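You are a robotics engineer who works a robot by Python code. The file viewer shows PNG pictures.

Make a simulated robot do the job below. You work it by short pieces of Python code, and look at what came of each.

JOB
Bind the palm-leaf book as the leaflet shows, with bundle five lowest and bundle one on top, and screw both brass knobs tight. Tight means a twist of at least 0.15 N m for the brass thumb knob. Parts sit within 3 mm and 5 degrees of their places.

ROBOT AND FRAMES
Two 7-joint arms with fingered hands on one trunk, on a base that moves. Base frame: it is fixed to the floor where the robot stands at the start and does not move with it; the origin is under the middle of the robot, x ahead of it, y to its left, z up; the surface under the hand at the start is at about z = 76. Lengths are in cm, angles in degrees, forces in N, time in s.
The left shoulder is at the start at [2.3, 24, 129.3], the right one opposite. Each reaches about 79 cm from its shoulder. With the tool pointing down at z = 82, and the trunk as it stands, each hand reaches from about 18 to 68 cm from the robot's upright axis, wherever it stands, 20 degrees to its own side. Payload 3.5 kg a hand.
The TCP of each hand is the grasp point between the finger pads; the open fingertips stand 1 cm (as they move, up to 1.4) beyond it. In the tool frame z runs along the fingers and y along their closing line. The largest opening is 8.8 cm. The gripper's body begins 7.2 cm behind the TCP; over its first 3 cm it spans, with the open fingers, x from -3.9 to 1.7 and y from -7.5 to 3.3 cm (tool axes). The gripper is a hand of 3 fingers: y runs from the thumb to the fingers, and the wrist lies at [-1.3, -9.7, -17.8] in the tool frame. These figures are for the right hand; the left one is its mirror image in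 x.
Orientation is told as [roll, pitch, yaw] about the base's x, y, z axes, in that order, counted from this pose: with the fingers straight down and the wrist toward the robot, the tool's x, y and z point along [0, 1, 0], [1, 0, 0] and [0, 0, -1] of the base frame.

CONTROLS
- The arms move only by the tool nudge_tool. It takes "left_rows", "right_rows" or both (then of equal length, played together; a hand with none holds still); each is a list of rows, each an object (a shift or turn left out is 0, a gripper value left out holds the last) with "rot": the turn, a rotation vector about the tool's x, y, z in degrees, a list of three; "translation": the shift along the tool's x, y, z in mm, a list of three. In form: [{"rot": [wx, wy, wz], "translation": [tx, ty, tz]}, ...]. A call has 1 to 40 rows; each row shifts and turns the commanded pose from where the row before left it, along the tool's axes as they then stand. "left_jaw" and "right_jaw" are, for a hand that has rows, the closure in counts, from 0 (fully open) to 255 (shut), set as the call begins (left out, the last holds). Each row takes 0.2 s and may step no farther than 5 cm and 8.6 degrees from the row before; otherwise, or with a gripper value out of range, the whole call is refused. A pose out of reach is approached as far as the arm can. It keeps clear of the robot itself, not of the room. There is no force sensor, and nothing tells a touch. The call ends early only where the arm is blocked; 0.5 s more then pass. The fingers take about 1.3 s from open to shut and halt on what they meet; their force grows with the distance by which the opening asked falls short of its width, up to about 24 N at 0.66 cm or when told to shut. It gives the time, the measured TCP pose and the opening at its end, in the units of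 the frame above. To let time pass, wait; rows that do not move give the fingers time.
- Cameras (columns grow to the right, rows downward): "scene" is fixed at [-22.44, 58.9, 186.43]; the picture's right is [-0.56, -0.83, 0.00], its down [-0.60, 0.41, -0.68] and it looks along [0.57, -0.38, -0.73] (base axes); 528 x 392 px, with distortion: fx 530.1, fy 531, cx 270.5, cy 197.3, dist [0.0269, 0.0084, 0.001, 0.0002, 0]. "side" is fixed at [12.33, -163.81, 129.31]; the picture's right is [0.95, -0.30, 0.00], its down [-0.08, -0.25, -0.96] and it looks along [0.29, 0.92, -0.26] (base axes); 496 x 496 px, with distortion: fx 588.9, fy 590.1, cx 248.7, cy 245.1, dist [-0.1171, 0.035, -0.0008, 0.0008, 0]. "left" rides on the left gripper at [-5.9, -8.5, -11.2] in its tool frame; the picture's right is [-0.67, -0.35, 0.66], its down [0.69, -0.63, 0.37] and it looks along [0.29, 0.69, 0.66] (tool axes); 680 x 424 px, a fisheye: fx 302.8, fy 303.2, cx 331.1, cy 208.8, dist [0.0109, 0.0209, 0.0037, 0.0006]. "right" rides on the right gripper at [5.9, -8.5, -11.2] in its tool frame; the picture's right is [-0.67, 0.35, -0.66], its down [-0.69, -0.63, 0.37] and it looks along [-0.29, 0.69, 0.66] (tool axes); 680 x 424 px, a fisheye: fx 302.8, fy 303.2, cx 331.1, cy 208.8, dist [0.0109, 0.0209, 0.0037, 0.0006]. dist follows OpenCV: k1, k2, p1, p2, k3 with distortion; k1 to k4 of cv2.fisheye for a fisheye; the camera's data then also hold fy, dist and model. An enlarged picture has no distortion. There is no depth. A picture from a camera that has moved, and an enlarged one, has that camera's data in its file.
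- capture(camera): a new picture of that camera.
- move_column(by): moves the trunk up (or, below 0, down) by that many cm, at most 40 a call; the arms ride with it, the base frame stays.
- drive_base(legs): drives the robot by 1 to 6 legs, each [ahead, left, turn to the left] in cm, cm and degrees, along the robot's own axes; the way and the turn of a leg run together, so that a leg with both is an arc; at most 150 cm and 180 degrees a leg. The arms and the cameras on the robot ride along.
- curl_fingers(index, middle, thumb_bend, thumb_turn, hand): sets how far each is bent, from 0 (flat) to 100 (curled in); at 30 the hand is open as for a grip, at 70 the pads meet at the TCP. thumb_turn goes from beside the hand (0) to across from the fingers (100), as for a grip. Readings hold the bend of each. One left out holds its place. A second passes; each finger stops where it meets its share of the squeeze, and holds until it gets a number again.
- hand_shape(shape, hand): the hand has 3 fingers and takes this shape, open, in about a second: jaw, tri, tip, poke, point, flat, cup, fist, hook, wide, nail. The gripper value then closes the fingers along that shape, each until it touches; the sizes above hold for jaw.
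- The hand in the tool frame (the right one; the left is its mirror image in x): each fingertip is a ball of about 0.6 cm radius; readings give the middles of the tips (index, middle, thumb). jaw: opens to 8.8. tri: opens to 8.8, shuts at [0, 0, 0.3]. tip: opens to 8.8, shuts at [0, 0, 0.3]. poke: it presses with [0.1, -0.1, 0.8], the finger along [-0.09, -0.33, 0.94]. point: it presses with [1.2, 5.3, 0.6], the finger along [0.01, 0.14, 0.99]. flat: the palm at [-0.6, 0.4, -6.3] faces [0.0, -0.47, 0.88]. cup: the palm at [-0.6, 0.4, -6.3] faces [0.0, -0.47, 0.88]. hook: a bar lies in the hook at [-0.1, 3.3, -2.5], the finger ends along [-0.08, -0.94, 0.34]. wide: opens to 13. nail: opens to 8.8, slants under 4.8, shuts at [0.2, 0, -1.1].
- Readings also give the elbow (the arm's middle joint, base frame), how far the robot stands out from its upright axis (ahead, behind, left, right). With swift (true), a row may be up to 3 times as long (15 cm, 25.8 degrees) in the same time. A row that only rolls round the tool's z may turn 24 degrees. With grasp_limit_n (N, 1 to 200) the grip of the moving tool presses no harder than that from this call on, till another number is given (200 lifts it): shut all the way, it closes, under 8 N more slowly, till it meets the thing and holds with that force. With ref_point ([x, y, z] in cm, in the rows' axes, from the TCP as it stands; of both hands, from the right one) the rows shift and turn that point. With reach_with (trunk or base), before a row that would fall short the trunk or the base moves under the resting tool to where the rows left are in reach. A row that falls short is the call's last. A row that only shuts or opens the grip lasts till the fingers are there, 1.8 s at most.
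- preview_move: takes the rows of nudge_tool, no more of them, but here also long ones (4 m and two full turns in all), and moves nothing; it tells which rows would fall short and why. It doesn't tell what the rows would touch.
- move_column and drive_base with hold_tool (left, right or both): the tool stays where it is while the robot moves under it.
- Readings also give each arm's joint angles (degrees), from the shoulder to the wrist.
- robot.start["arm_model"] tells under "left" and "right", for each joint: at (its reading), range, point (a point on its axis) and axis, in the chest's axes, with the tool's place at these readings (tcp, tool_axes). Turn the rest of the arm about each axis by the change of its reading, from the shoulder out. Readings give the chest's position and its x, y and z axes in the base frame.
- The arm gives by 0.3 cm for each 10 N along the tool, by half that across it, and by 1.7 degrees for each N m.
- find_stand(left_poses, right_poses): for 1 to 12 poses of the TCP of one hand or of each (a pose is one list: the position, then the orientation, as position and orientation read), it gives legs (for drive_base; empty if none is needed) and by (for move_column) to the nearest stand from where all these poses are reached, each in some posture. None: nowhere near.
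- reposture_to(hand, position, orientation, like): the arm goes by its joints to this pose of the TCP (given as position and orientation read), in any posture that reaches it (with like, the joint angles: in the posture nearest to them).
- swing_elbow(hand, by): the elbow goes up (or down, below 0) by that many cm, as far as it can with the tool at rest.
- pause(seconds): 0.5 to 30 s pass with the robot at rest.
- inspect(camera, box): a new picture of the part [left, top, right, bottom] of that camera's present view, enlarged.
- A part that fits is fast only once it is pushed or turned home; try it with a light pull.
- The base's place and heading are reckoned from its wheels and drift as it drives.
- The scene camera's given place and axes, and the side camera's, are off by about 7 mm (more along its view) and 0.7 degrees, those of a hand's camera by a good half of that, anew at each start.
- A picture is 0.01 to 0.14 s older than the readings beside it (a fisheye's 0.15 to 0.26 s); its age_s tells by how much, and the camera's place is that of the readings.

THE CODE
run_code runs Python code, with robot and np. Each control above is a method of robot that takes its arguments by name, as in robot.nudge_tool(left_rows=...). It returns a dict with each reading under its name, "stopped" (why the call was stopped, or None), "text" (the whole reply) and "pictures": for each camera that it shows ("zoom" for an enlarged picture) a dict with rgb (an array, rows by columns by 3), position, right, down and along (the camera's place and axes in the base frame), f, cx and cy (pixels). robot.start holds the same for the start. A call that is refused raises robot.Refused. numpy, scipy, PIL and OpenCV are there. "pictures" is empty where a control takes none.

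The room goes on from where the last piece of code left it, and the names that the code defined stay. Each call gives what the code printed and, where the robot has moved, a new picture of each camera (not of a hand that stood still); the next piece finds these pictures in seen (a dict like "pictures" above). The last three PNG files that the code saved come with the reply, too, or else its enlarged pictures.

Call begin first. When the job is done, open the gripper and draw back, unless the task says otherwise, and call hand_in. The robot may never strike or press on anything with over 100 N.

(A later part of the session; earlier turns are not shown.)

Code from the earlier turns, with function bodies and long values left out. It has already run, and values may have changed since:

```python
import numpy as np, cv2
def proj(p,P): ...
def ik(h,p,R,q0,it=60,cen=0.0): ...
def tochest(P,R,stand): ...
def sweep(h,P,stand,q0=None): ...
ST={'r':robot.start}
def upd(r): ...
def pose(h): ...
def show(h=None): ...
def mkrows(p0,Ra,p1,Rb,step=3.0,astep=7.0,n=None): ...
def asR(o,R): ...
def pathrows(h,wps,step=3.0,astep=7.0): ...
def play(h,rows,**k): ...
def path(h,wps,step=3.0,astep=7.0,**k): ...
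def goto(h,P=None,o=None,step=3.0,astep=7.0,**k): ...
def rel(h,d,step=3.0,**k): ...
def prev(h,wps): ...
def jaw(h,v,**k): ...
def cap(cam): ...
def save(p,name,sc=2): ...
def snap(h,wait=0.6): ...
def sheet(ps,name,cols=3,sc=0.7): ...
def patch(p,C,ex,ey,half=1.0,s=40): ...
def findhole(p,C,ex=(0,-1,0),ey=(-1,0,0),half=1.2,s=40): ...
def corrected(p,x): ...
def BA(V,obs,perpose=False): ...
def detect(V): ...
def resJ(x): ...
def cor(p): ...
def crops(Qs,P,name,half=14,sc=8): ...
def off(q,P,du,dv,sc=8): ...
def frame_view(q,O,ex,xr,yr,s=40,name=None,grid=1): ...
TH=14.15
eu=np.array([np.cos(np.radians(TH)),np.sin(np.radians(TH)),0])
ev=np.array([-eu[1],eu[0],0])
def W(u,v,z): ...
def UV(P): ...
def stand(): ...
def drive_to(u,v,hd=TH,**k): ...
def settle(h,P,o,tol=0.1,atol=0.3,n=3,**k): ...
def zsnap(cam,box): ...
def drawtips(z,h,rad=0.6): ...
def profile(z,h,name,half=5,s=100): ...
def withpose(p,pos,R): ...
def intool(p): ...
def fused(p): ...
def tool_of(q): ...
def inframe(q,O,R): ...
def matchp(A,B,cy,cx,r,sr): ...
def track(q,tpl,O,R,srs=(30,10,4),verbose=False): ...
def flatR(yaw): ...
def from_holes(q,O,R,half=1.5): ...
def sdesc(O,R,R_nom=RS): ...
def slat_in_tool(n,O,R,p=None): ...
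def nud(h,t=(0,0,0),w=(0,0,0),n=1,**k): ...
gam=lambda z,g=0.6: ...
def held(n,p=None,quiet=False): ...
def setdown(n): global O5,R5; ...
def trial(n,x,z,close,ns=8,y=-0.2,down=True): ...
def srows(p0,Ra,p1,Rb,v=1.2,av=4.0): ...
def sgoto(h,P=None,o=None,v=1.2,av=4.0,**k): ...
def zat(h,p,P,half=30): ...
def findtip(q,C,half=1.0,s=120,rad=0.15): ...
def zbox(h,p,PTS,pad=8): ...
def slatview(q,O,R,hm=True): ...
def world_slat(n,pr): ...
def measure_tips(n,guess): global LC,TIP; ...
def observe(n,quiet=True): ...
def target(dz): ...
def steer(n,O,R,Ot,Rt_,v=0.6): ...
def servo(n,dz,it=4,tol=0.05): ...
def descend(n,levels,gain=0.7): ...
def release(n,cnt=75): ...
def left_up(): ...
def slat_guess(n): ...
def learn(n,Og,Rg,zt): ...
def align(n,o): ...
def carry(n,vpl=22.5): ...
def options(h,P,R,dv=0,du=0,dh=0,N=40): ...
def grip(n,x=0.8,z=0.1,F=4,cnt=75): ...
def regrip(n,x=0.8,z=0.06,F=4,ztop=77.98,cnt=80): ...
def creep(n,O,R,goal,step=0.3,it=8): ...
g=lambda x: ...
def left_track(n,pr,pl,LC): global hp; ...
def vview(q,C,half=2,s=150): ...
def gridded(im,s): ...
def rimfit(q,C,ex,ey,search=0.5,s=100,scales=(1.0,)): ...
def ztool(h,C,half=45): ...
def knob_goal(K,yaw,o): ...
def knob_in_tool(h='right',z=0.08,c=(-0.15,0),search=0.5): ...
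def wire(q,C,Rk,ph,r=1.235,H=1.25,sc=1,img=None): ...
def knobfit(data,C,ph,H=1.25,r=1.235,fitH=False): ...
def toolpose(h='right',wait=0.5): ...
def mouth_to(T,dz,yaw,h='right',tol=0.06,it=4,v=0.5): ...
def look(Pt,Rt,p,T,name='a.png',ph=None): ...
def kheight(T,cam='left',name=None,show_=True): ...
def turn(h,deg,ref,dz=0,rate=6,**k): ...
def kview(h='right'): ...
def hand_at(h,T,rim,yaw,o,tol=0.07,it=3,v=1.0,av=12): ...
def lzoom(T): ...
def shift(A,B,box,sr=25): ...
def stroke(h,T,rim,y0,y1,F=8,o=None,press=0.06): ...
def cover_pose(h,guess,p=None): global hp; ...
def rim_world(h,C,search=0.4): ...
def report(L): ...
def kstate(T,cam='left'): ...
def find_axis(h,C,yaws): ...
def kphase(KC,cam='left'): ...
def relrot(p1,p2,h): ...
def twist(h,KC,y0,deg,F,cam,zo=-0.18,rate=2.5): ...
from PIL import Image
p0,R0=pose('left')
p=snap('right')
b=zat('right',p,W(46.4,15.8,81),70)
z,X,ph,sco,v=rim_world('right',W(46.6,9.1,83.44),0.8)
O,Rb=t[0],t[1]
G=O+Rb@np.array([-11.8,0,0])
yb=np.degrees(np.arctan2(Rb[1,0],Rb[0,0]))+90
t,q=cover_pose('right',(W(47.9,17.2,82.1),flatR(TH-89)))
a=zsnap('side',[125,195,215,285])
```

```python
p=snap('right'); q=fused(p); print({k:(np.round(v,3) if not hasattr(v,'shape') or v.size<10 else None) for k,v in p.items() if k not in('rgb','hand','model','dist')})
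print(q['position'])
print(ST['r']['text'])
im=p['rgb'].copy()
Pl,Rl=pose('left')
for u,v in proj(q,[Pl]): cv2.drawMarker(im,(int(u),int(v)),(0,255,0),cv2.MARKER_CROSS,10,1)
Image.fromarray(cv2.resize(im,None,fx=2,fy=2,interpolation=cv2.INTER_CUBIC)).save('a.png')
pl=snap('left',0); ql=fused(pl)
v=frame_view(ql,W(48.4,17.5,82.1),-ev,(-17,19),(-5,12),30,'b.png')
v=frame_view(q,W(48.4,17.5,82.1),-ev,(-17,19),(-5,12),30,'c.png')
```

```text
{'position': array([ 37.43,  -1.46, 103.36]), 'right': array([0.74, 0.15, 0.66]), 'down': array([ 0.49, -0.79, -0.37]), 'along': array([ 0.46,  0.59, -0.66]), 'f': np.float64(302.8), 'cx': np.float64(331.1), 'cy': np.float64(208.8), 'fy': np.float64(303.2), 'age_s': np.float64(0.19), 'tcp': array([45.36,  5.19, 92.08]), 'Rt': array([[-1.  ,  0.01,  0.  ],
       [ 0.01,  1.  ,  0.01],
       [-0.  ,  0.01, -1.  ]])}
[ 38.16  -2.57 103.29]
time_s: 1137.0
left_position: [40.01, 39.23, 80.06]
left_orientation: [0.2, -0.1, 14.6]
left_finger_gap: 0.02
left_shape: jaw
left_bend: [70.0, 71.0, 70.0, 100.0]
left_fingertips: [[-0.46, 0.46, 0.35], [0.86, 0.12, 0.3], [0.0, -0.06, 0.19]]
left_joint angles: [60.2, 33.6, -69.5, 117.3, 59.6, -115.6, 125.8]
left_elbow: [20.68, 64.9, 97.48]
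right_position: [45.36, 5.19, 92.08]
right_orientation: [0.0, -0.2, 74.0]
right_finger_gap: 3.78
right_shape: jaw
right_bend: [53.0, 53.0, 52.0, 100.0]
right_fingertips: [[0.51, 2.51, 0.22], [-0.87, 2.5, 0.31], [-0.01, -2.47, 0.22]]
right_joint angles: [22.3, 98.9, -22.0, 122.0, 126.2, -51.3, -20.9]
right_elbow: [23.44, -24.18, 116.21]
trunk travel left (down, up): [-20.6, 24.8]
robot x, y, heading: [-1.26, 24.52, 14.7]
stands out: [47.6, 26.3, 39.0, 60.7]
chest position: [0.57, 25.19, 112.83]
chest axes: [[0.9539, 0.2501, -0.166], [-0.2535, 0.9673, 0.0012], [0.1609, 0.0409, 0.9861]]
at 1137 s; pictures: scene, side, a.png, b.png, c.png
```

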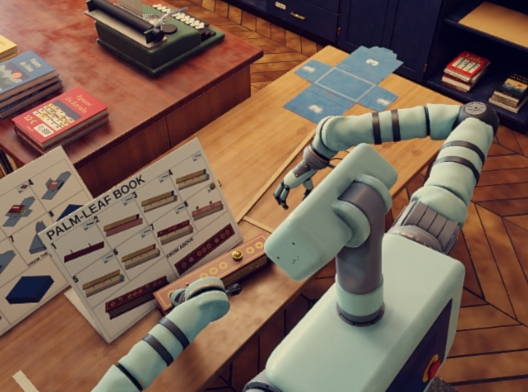

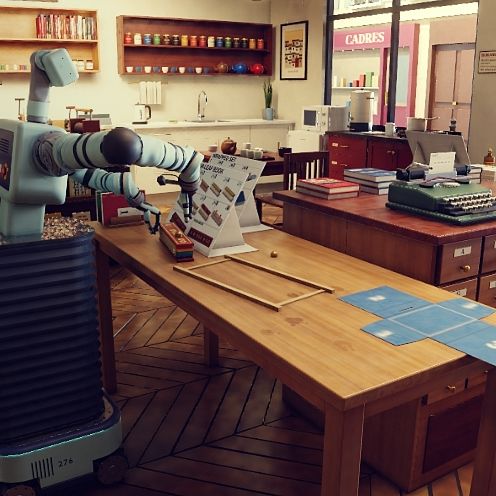

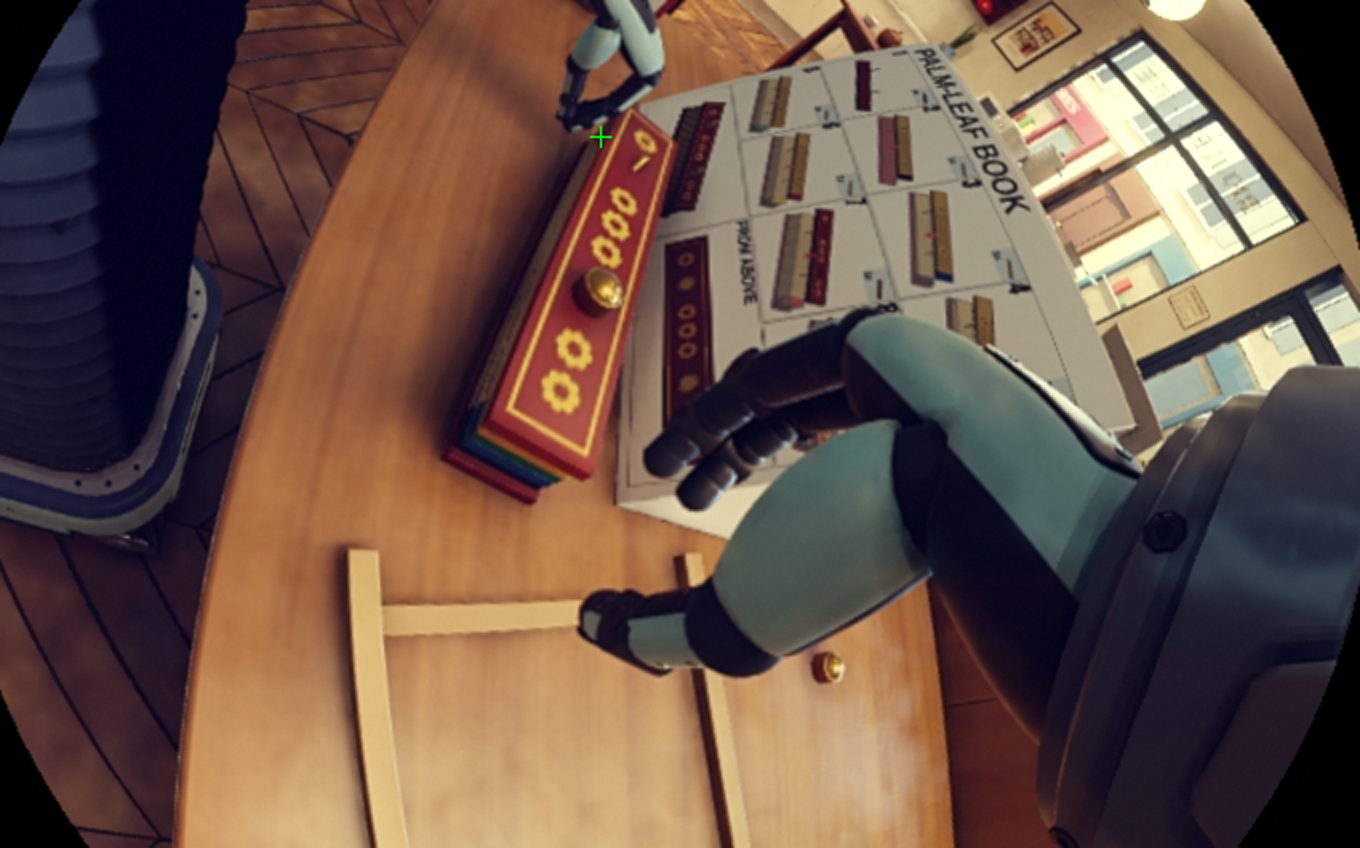

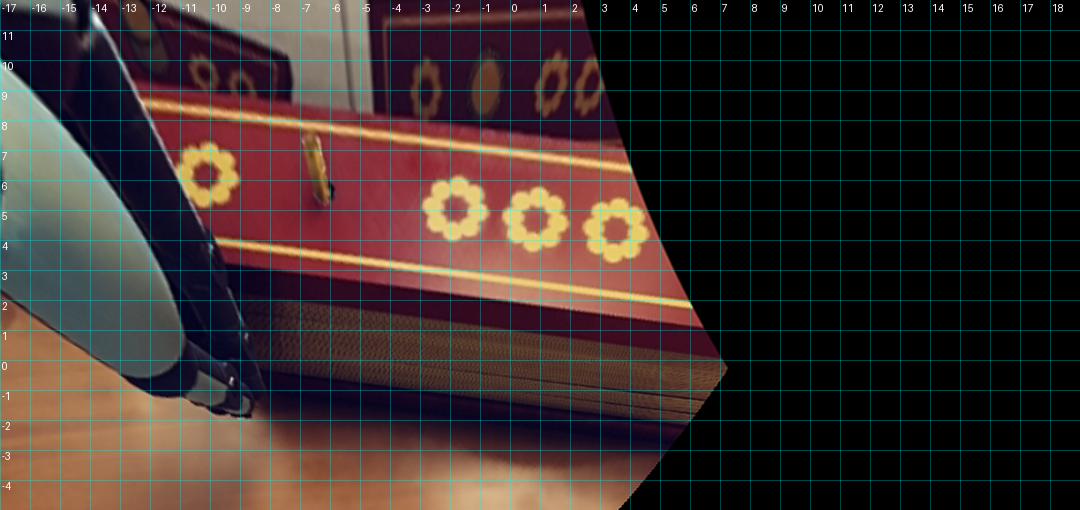

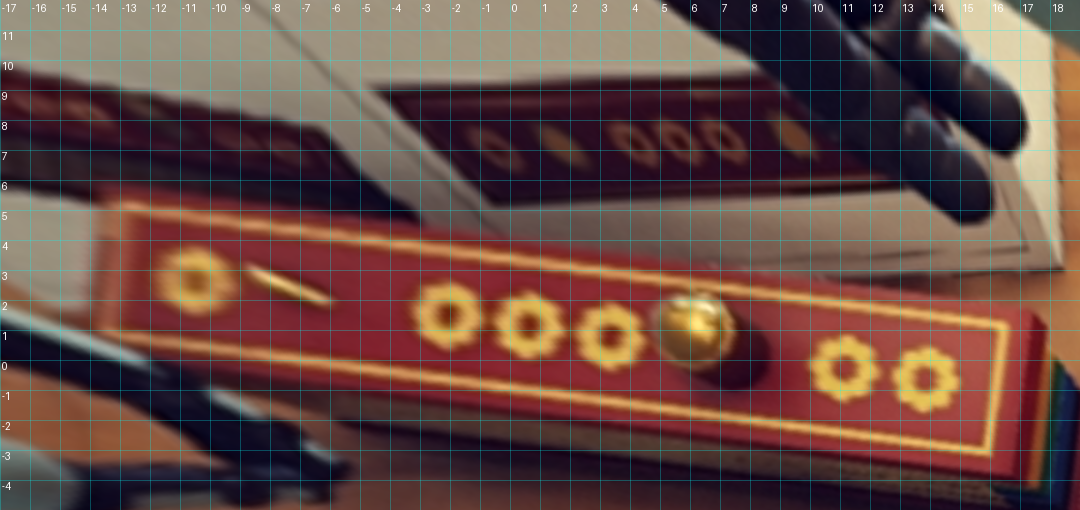

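```python
import types,builtins
def gl(code):
    s=set(code.co_names)
    for c in code.co_consts:
        if isinstance(c,types.CodeType): s|=gl(c)
    return s
used={}
for k,fn in list(globals().items()):
    if isinstance(fn,types.FunctionType) and fn.__globals__ is globals():
        for n_ in gl(fn.__code__):
            if n_ in globals() and not isinstance(globals()[n_],(types.FunctionType,types.ModuleType,type)): used.setdefault(n_,[]).append(k)
for k in used: print(k,type(globals()[k]).__name__,used[k][:8])
print(R0)
R0=np.array([[0,1,0],[1,0,0],[0,0,-1.]])
print(pose('right'))
```

```text
robot Robot ['zoom', 'fs', 'play', 'prev', 'jaw', 'cap', 'snap', 'drive_to']
R0 ndarray ['o2R', 'R2o']
T ndarray ['R2o', 'camR', 'fk', 'ik', 'tochest', 'mkrows', 'corrected', 'settle']
C ndarray ['pk']
r_ float64 ['fk', 'ik', 'BA', 'stand', 'track', 'trial', 'options', 'knobfit']
_AM dict ['fk', 'ik', 'sweep', 'options']
ST dict ['upd', 'pose', 'show', 'stand', 'drive_to', 'drawtips', 'profile', 'slat_in_tool']
HP dict ['detect', 'slat_guess']
keys list ['detect', 'BA', 'resJ']
x ndarray ['BA', 'f', 'track', 'knobfit', 'relrot']
H0 dict ['BA']
V list ['resJ']
obs list ['resJ']
XC dict ['cor']
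eu ndarray ['W', 'UV', 'f', 'findtip', 'options', 'look', 'kheight', 'rim_world']
ev ndarray ['W', 'UV', 'findtip', 'options', 'look', 'kheight', 'rim_world', 'kstate']
ez ndarray ['W', 'f', 'vview', 'relrot']
CT dict ['f', 'intool', 'fused', 'tool_of', 'relrot']
HM ndarray ['f', '_sv', 'slatview0', 'relrot']
GA ndarray ['slatview', '_sv', 'slatview0']
GP ndarray ['slatview', '_sv', 'slatview0']
GY ndarray ['track']
SS int ['track']
GX ndarray ['track']
TP dict ['slat_in_tool', 'held', 'setdown', 'trial', 'release', 'learn', 'lt0', 'cover_pose']
HELD dict ['held', 'setdown', 'trial', 'world_slat', 'measure_tips', 'observe', 'steer', 'descend']
NOM dict ['held']
RS ndarray ['setdown', 'trial', 'observe', 'align']
LC tuple ['measure_tips', 'observe', 'release', 'look', 'kheight', 'kstate', 'kphase']
TIP list ['measure_tips', 'observe', 'target', 'release', 'creep']
TH float ['left_up', 'carry', 'knobfit', 'mouth_to', 'look', 'find_axis']
Cr ndarray ['options']
rng Generator ['options']
Cp ndarray ['options']
KR float ['rimfit']
S dict ['ztool']
MO ndarray ['mouth_to', 'look']
KH list ['kheight', 'kstate']
LBOX list ['lzoom']
L0 ndarray ['report']
KO ndarray ['stroke']
KOH dict ['find_axis', 'twist']
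[[-0.26  0.96  0.  ]
 [ 0.96  0.26 -0.  ]
 [-0.    0.   -1.  ]]
(array([45.36,  5.19, 92.08]), array([[-0.96,  0.28,  0.  ],
       [ 0.28,  0.96,  0.  ],
       [ 0.  ,  0.  , -1.  ]]))
at 1137 s; pictures: none, as the robot has not moved
```

```python
assert np.allclose(R0,[[0,1,0],[1,0,0],[0,0,-1]])
pl_,_=pose('left')
sgoto('left',pl_-2.0*eu,None,v=0.7); sgoto('left',pl_-2.0*eu+[0,0,9],None,v=1.5)
show()
qr=fused(snap('right')); ql=fused(snap('left',0))
_=frame_view(ql,W(48.4,17.5,82.1),-ev,(-17,19),(-5,12),30,'b.png')
_=frame_view(qr,W(48.4,17.5,82.1),-ev,(-17,19),(-5,12),30,'c.png')
save(zsnap('side',[125,195,285,285]),'a.png',2)
```

```text
left [38.11, 38.78, 89.08] [0.2, -0.1, 14.5] gap 0.02 q [68.3, 35.2, -63.1, 127.6, 83.4, -135.1, 140.4] elb [23.01, 65.4, 101.48]
right [45.37, 5.19, 92.08] [0.0, -0.2, 74.0] gap 3.78 q [22.3, 98.7, -22.1, 121.9, 125.9, -51.3, -20.8] elb [23.44, -24.18, 116.21]
at 1141 s; pictures: scene, left, side, b.png, c.png, a.png
```

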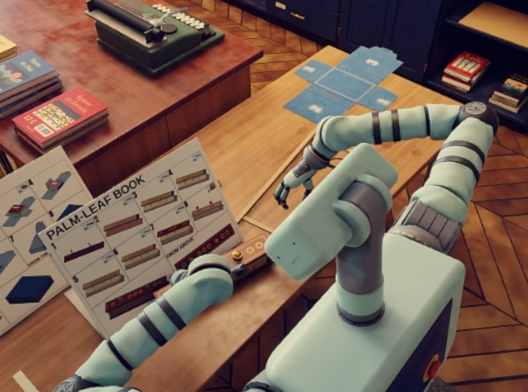

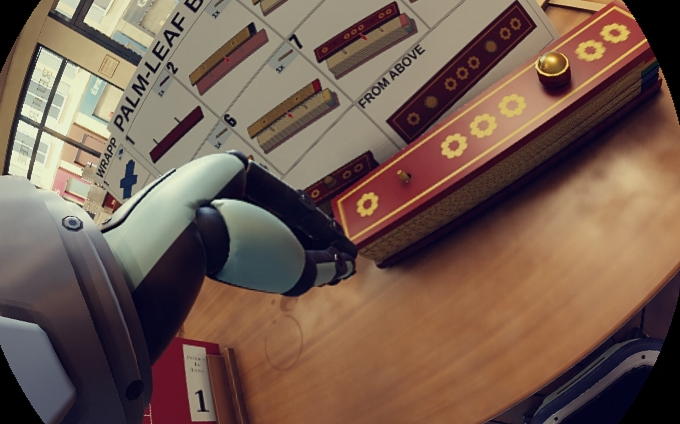

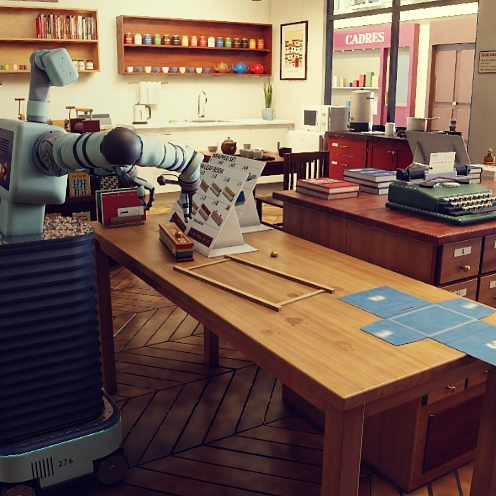

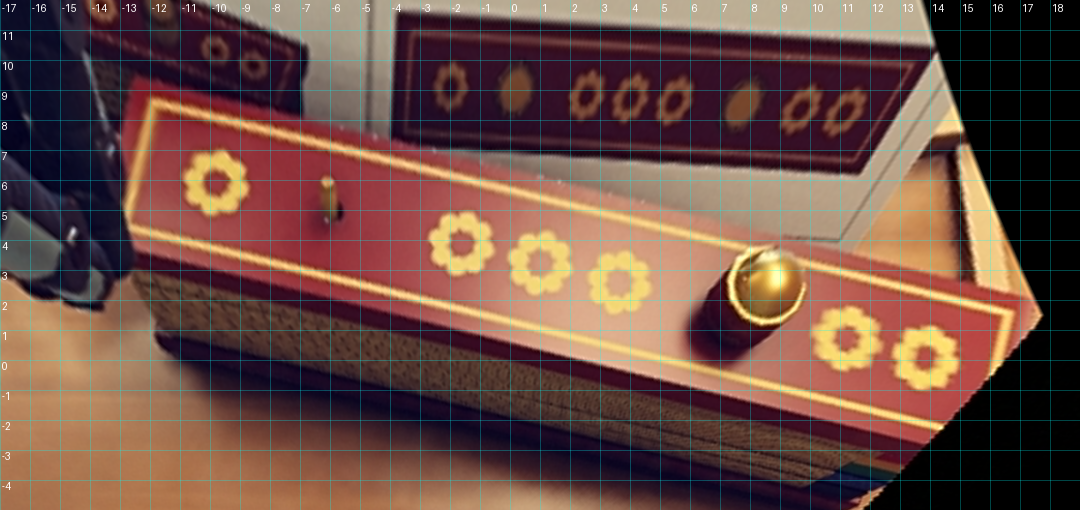

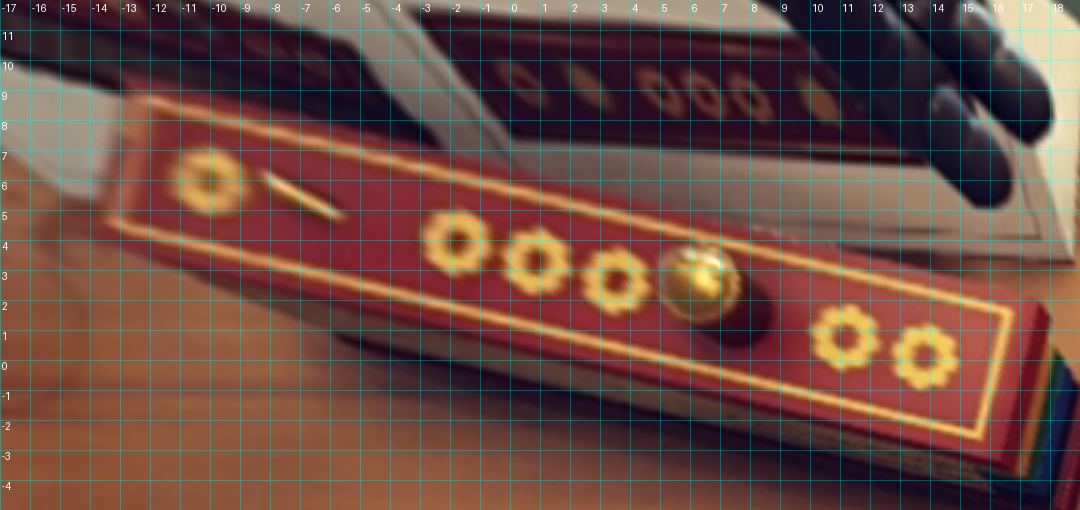

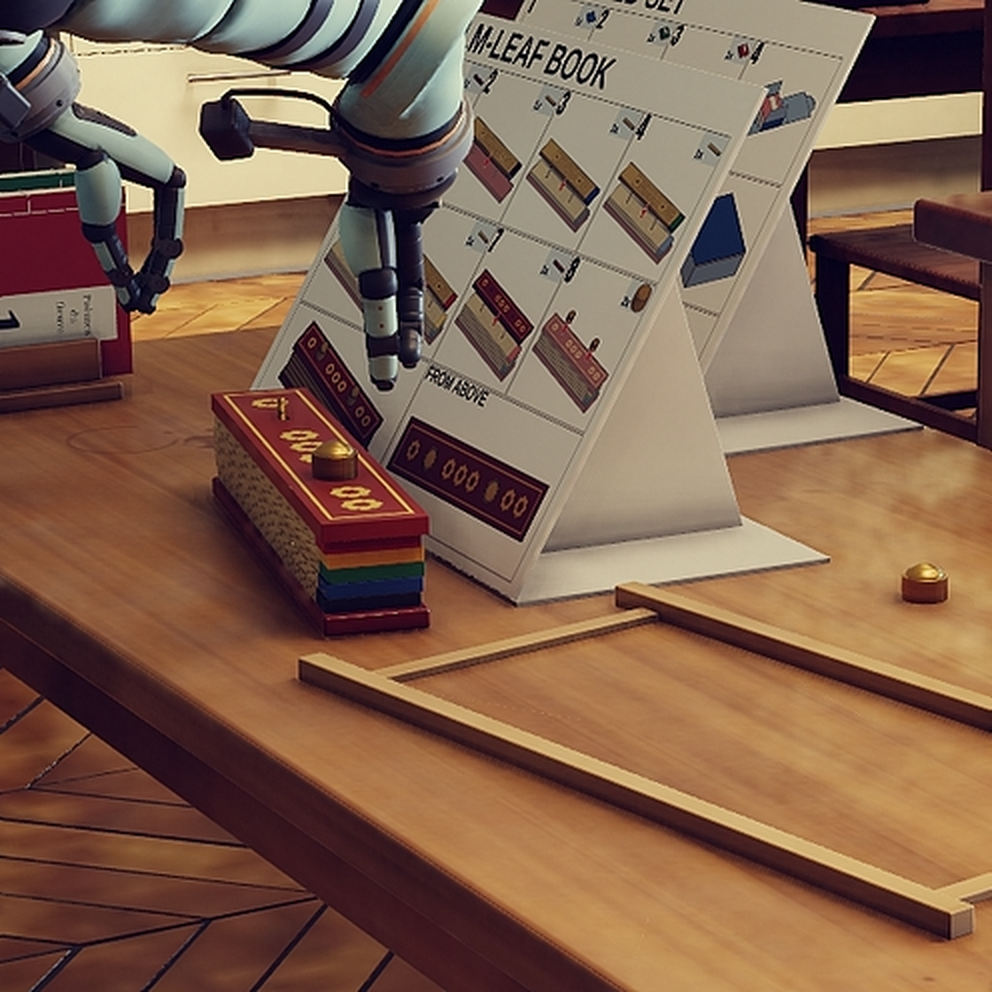

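```python
tk,_=cover_pose('right',(W(51.7,16.8,82.1),flatR(TH-104)))
tl,_=cover_pose('left',(W(51.7,16.8,82.1),flatR(TH-104)))
for t_ in (tk,tl): print(UV(t_[0]), np.degrees(np.arctan2(t_[1][1,0],t_[1][0,0]))-TH+90,t_[2])
_=frame_view(qr,W(0,0,76.2),-ev,(-50,20),(40,85),14,'c.png',grid=5)
_=frame_view(ql,W(0,0,76.2),-ev,(-50,20),(40,85),14,'b.png',grid=5)
```

```text
[51.67 16.69 82.13] -13.664441376227941 (33, 32, 0.17, 16)
[51.64 16.59 82.1 ] -13.633471559173785 (35, 33, 0.106, 13)
at 1142 s; pictures: scene, side, c.png, b.png
```

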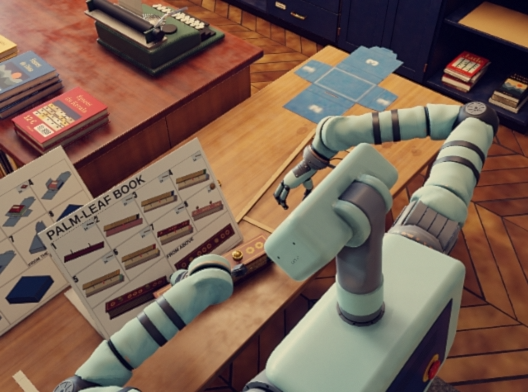

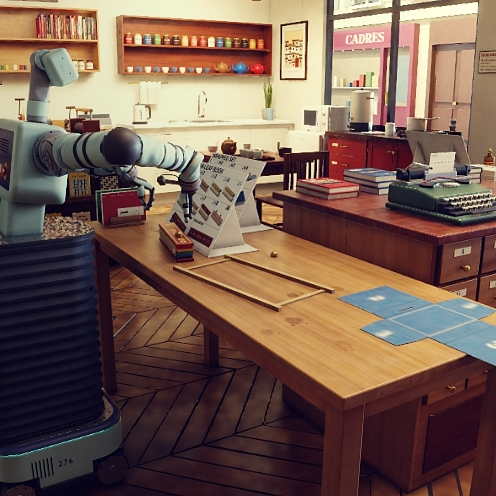

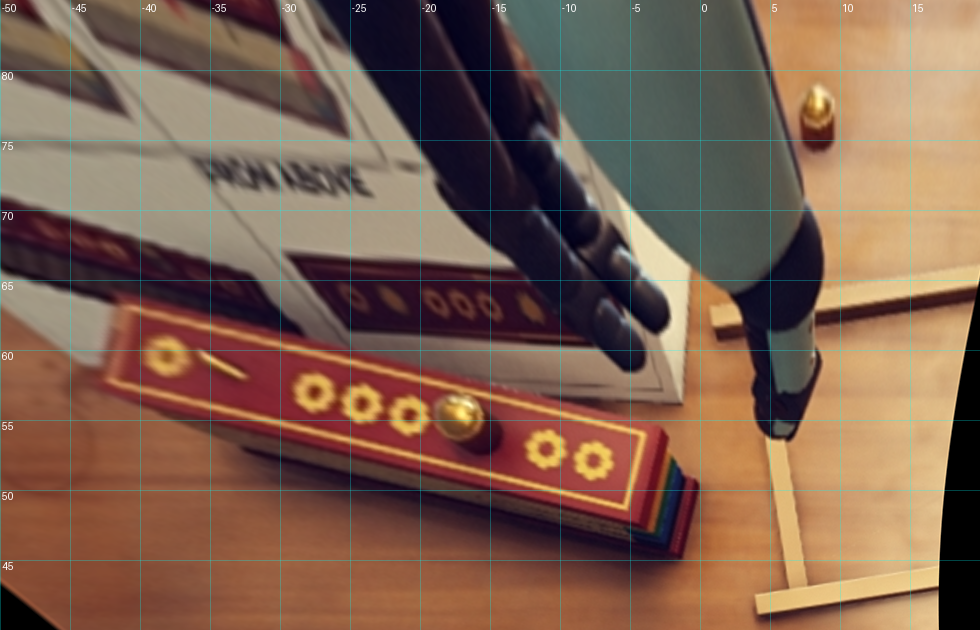

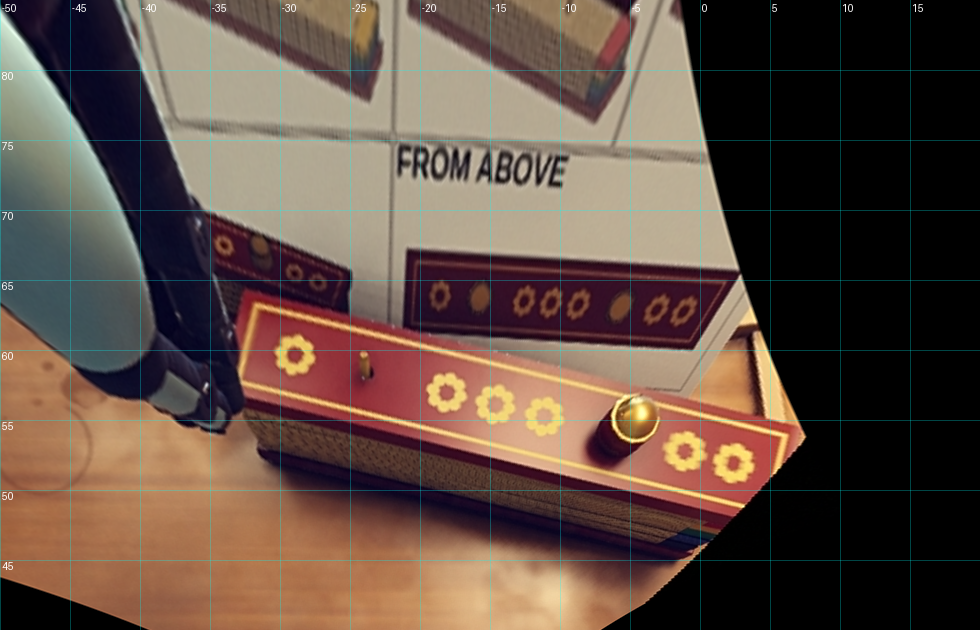

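```python
Ob=(tk[0]+tl[0])/2; yb=TH-13.65; Gp=Ob+flatR(yb-90)@np.array([0.3,0,0]); print(UV(Gp))
sgoto('left',np.r_[Gp[:2],88],yb,v=2,left_jaw=10); sgoto('left',np.r_[Gp[:2],84.2],yb,v=1); settle('left',np.r_[Gp[:2],84.2],yb)
sgoto('left',np.r_[Gp[:2],80.3],yb,v=0.7)
show('left'); print(ST['r']['left_fingertips'])
a_=zsnap('side',[135,195,225,285]); b_=zat('right',snap('right'),np.r_[Gp[:2],81],70)
sheet([a_,b_],'a.png',2,1)
```

```text
[51.59 16.35 82.11]
left [46.16, 28.35, 80.17] [0.1, 0.0, 0.9] gap 8.15 q [67.0, 15.9, -68.7, 95.3, 54.1, -100.7, 104.9] elb [25.04, 56.15, 97.54]
[[-0.45, 4.78, 0.29], [0.98, 4.72, 0.36], [0.0, -4.91, 0.19]]
at 1151 s; pictures: scene, left, side, a.png
```

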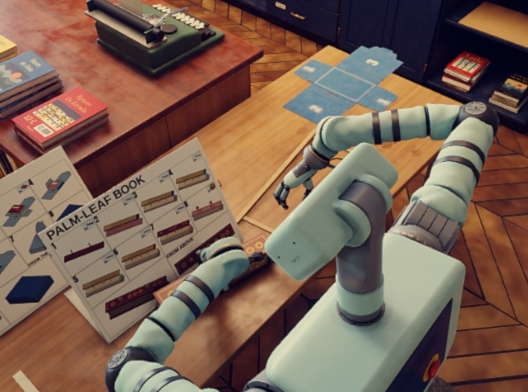

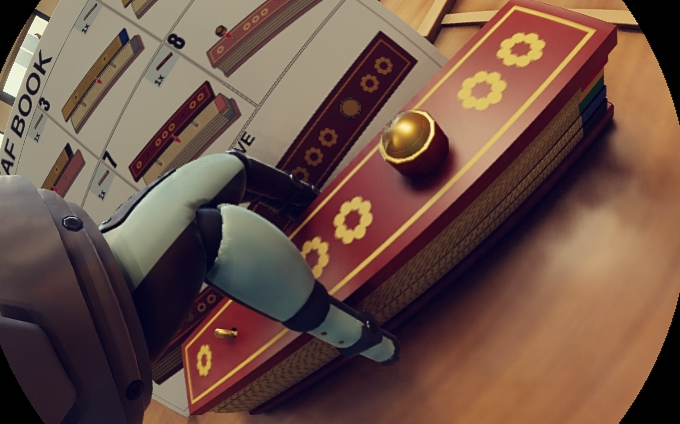

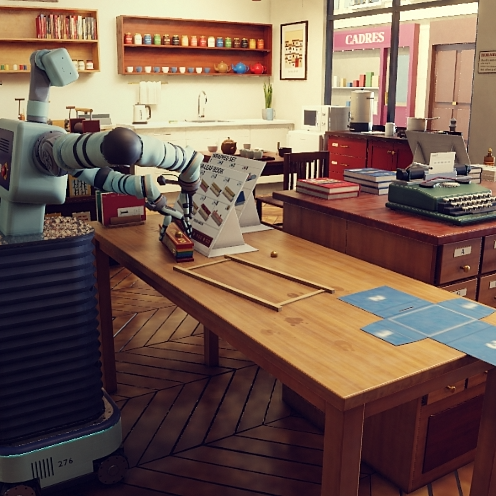

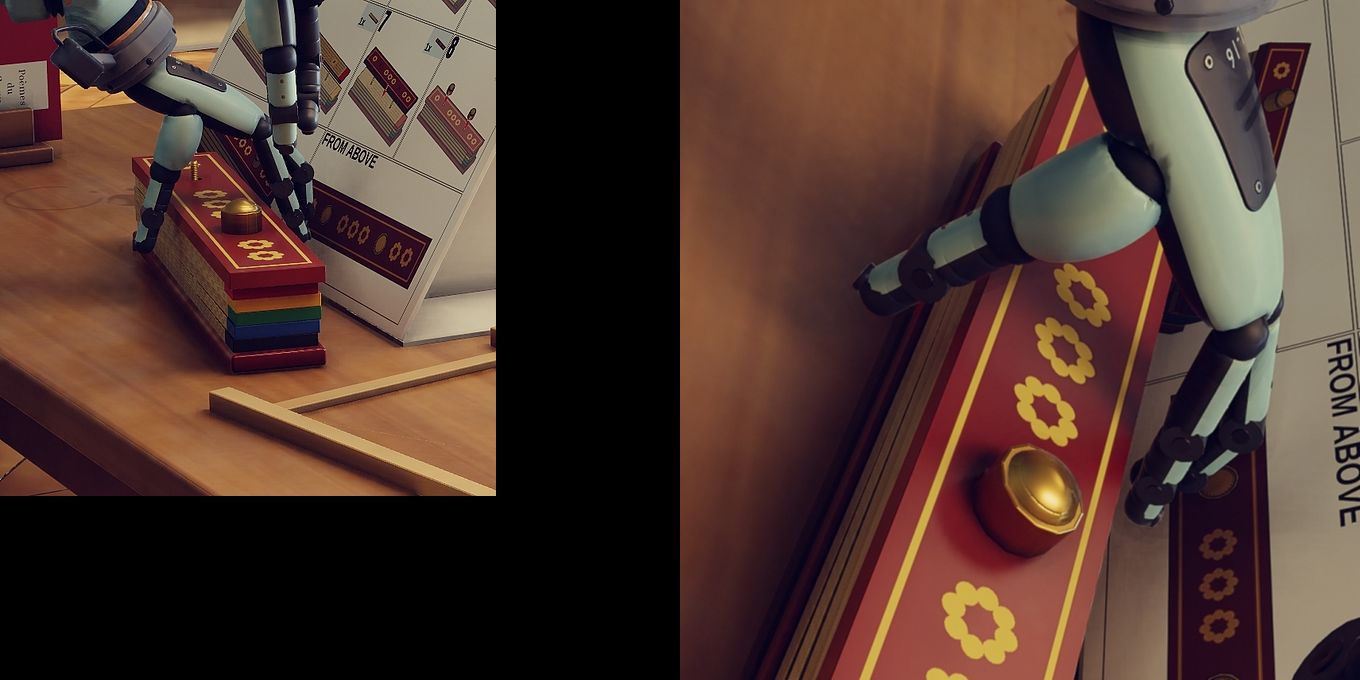

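```python
jaw('left',255,grasp_limit_n=8); upd(robot.pause(seconds=0.8))
print(ST['r']['left_finger_gap'],ST['r']['left_fingertips'],ST['r']['left_bend'])
assert 4.6<ST['r']['left_finger_gap']<6.2
pa_,Ra_=pose('left')
sgoto('left',W(48.3,17.2,pa_[2]),TH,v=0.35,av=1.2)
show('left');print(ST['r']['left_finger_gap'],ST['r']['left_fingertips'],ST['r']['left_bend'])
qr=fused(snap('right')); _=frame_view(qr,W(48.4,17.5,82.1),-ev,(-17,19),(-5,12),30,'c.png')
save(zsnap('side',[125,195,215,285]),'a.png',1)
```

```text
4.48 [[-0.47, 2.45, 0.43], [0.89, 2.43, 0.43], [-0.08, -3.93, 0.2]] [53.0, 54.0, 45.0, 99.0]
Traceback (most recent call last):
  File "code120", line 3, in <module>
    assert 4.6<ST['r']['left_finger_gap']<6.2
           ^^^^^^^^^^^^^^^^^^^^^^^^^^^^^^^^^^
AssertionError
at 1154 s; pictures: scene, left, side
```

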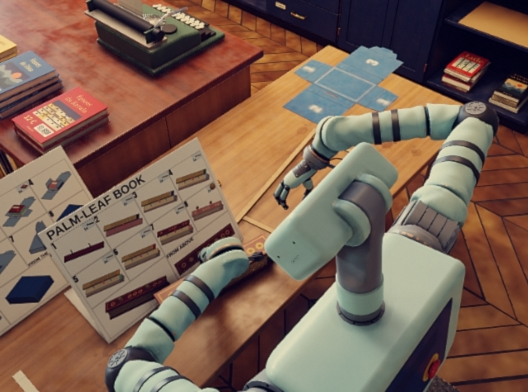

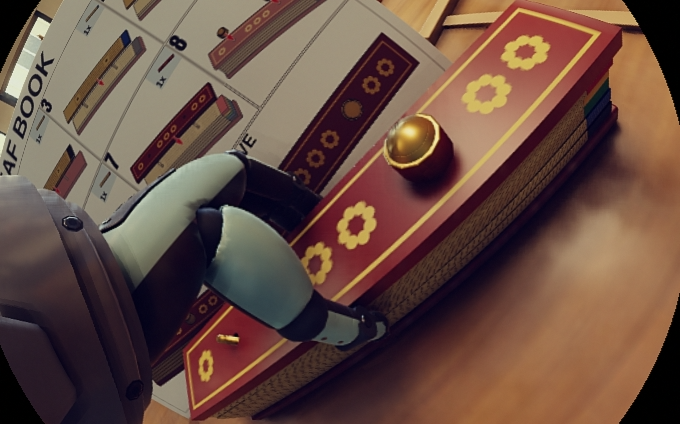

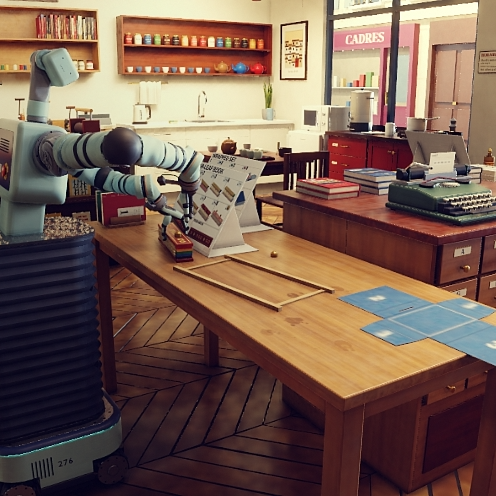

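```python
pa_,Ra_=pose('left')
sgoto('left',W(48.9,17.2,pa_[2]),TH,v=0.35,av=1.2)
show('left');print(ST['r']['left_finger_gap'],ST['r']['left_fingertips'],ST['r']['left_bend'])
qr=fused(snap('right')); _=frame_view(qr,W(48.4,17.5,82.1),-ev,(-17,19),(-5,12),30,'c.png')
save(zsnap('side',[125,195,215,285]),'a.png',1)
```

```text
left [43.29, 28.5, 80.26] [-0.1, -0.1, 14.0] gap 4.54 q [63.2, 12.5, -67.4, 98.8, 57.7, -119.7, 125.0] elb [24.15, 54.76, 95.36]
4.54 [[-0.48, 2.26, 0.38], [0.91, 2.55, 0.27], [0.12, -3.39, 0.27]] [54.0, 53.0, 45.0, 100.0]
at 1158 s; pictures: scene, left, side, c.png, a.png
```

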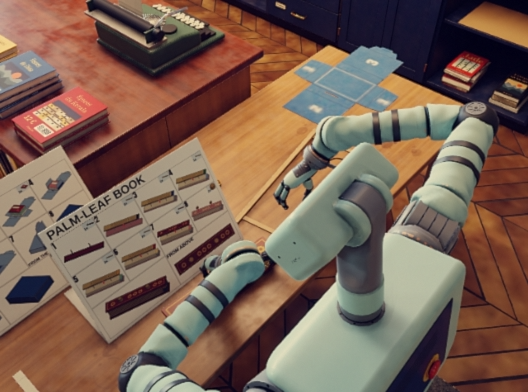

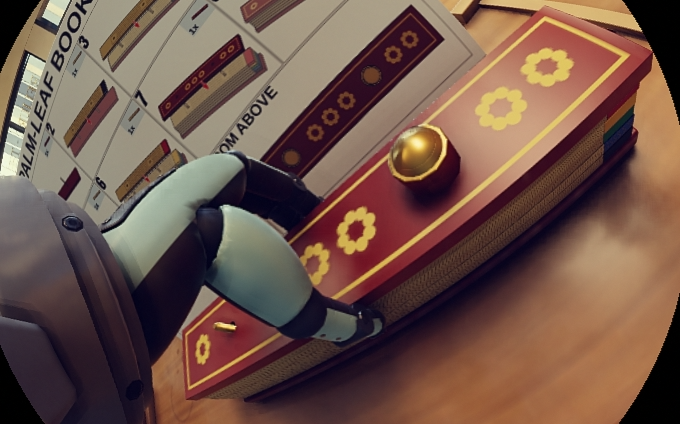

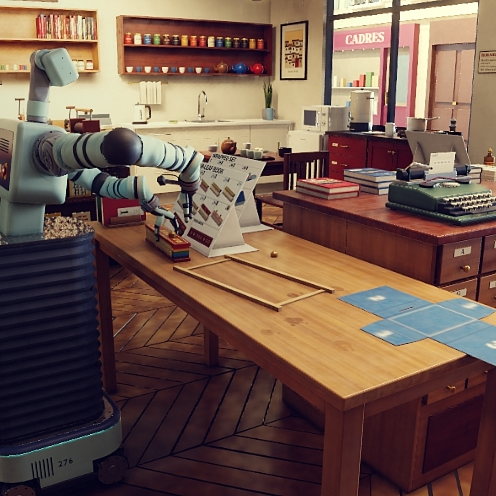

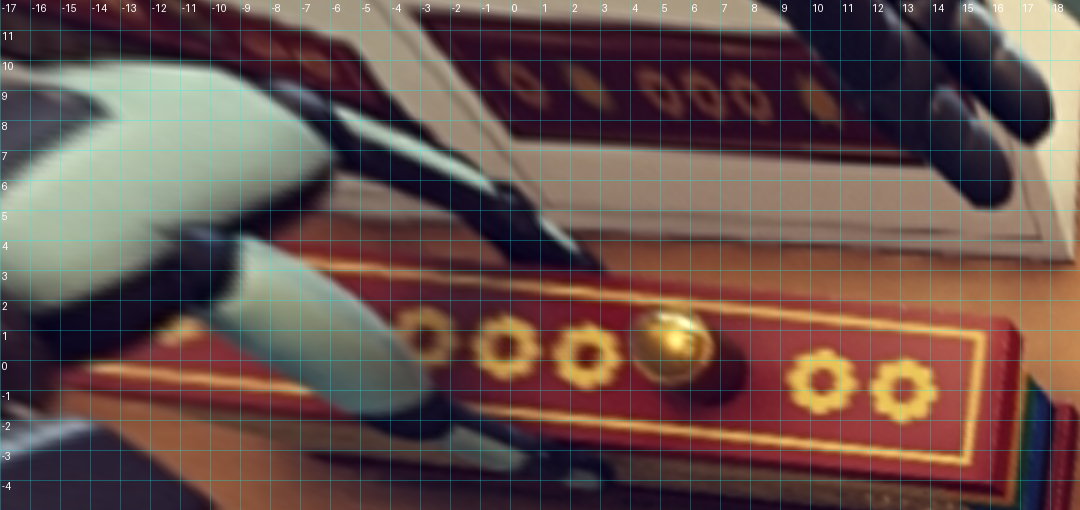

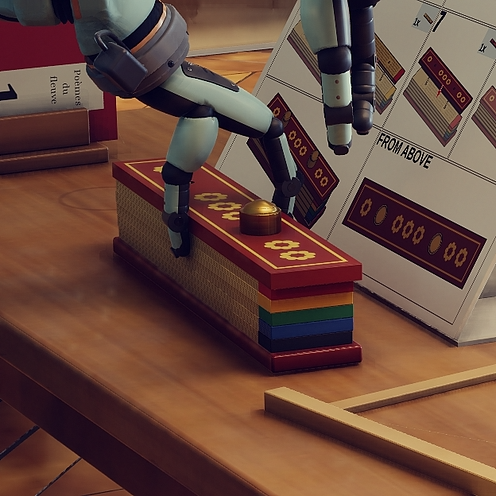

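```python
jaw('left',0); sgoto('left',pose('left')[0]+[0,0,7],None,v=1.2)
sgoto('left',W(49.5,29.5,87.5),TH-6,v=2)
tk,_=cover_pose('right',(W(48.8,17.7,82.1),flatR(TH-96)))
tl,_=cover_pose('left',(W(48.8,17.7,82.1),flatR(TH-96)))
def bk(t_): return UV(t_[0]), round(np.degrees(np.arctan2(t_[1][1,0],t_[1][0,0]))-TH+90,2),t_[2]
print(bk(tk),bk(tl))
assert np.linalg.norm(tk[0]-tl[0])<0.4
Ob=(tk[0]+tl[0])/2; yb=TH+bk(tl)[1]; Gp=Ob+flatR(yb-90)@np.array([-11.3,0,0]); print(UV(Gp))
sgoto('left',np.r_[Gp[:2],84.2],yb,v=1); settle('left',np.r_[Gp[:2],84.2],yb)
sgoto('left',np.r_[Gp[:2],80.3],yb,v=0.7)
a_=zsnap('side',[125,195,215,285]); b_=zat('right',snap('right'),np.r_[Gp[:2],81],60)
sheet([a_,b_],'a.png',2,1)
```

```text
(array([48.73, 17.7 , 82.15]), np.float64(-5.67), (37, 37, 0.161, 17)) (array([48.66, 17.62, 82.06]), np.float64(-5.66), (30, 29, 0.12, 5))
[49.81 28.9  82.1 ]
at 1175 s; pictures: scene, left, side, a.png
```

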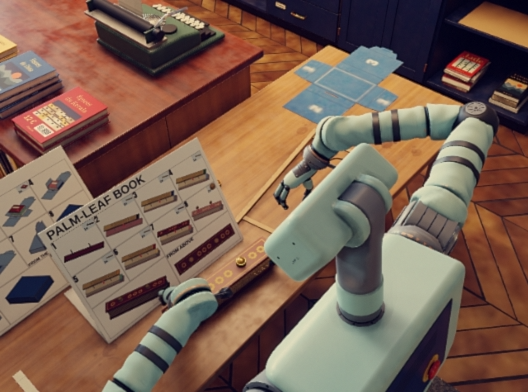

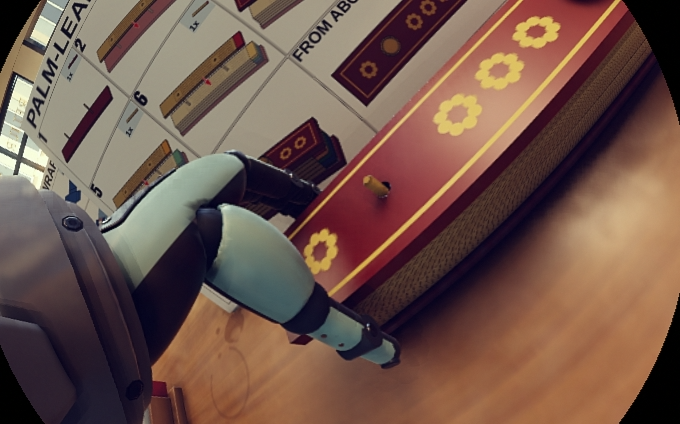

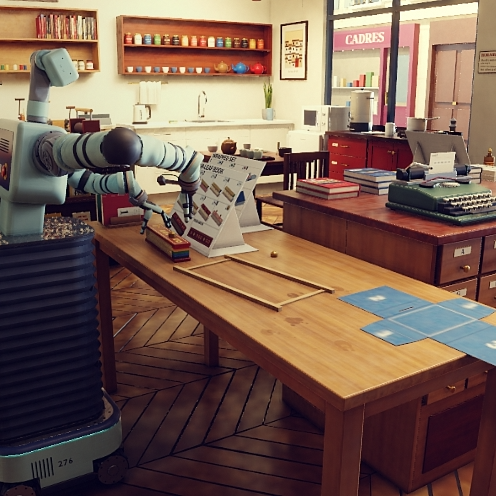

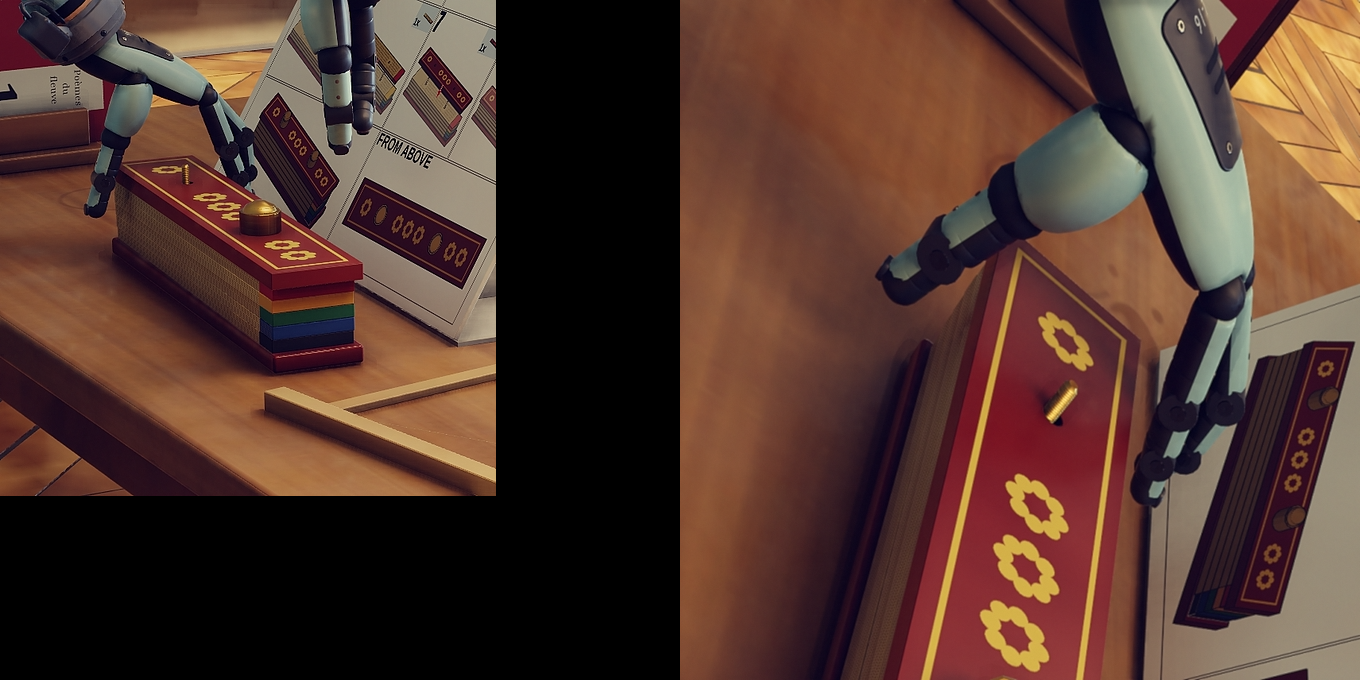

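```python
jaw('left',255,grasp_limit_n=8); upd(robot.pause(seconds=0.8))
ft=np.array(ST['r']['left_fingertips']); print(ft,ST['r']['left_bend'])
assert min(ft[0,1],ft[1,1])-ft[2,1]>5.2
mid=(min(ft[0,1],ft[1,1])+ft[2,1])/2; pa_,Ra_=pose('left')
sgoto('left',W(48.2-mid,UV(pa_)[1],pa_[2]),TH,v=0.3,av=1.2)
print(ST['r']['left_fingertips'],ST['r']['left_bend'])
tk,qr=cover_pose('right',(W(48.3,17.6,82.1),flatR(TH-90))); print(bk(tk))
_=frame_view(qr,W(48.4,17.5,82.1),-ev,(-17,19),(-5,12),30,'c.png')
save(zsnap('side',[125,195,215,285]),'a.png',1)
```

```text
[[-0.54  3.05  0.33]
 [ 0.98  2.65  0.37]
 [ 0.01 -3.5   0.27]] [48.0, 50.0, 45.0, 100.0]
[[-0.63, 2.68, 0.27], [1.01, 2.68, 0.57], [0.1, -3.46, 0.28]] [51.0, 50.0, 46.0, 100.0]
(array([47.92, 17.63, 82.15]), np.float64(-2.17), (37, 35, 0.19, 17))
at 1180 s; pictures: scene, left, side, c.png, a.png
```

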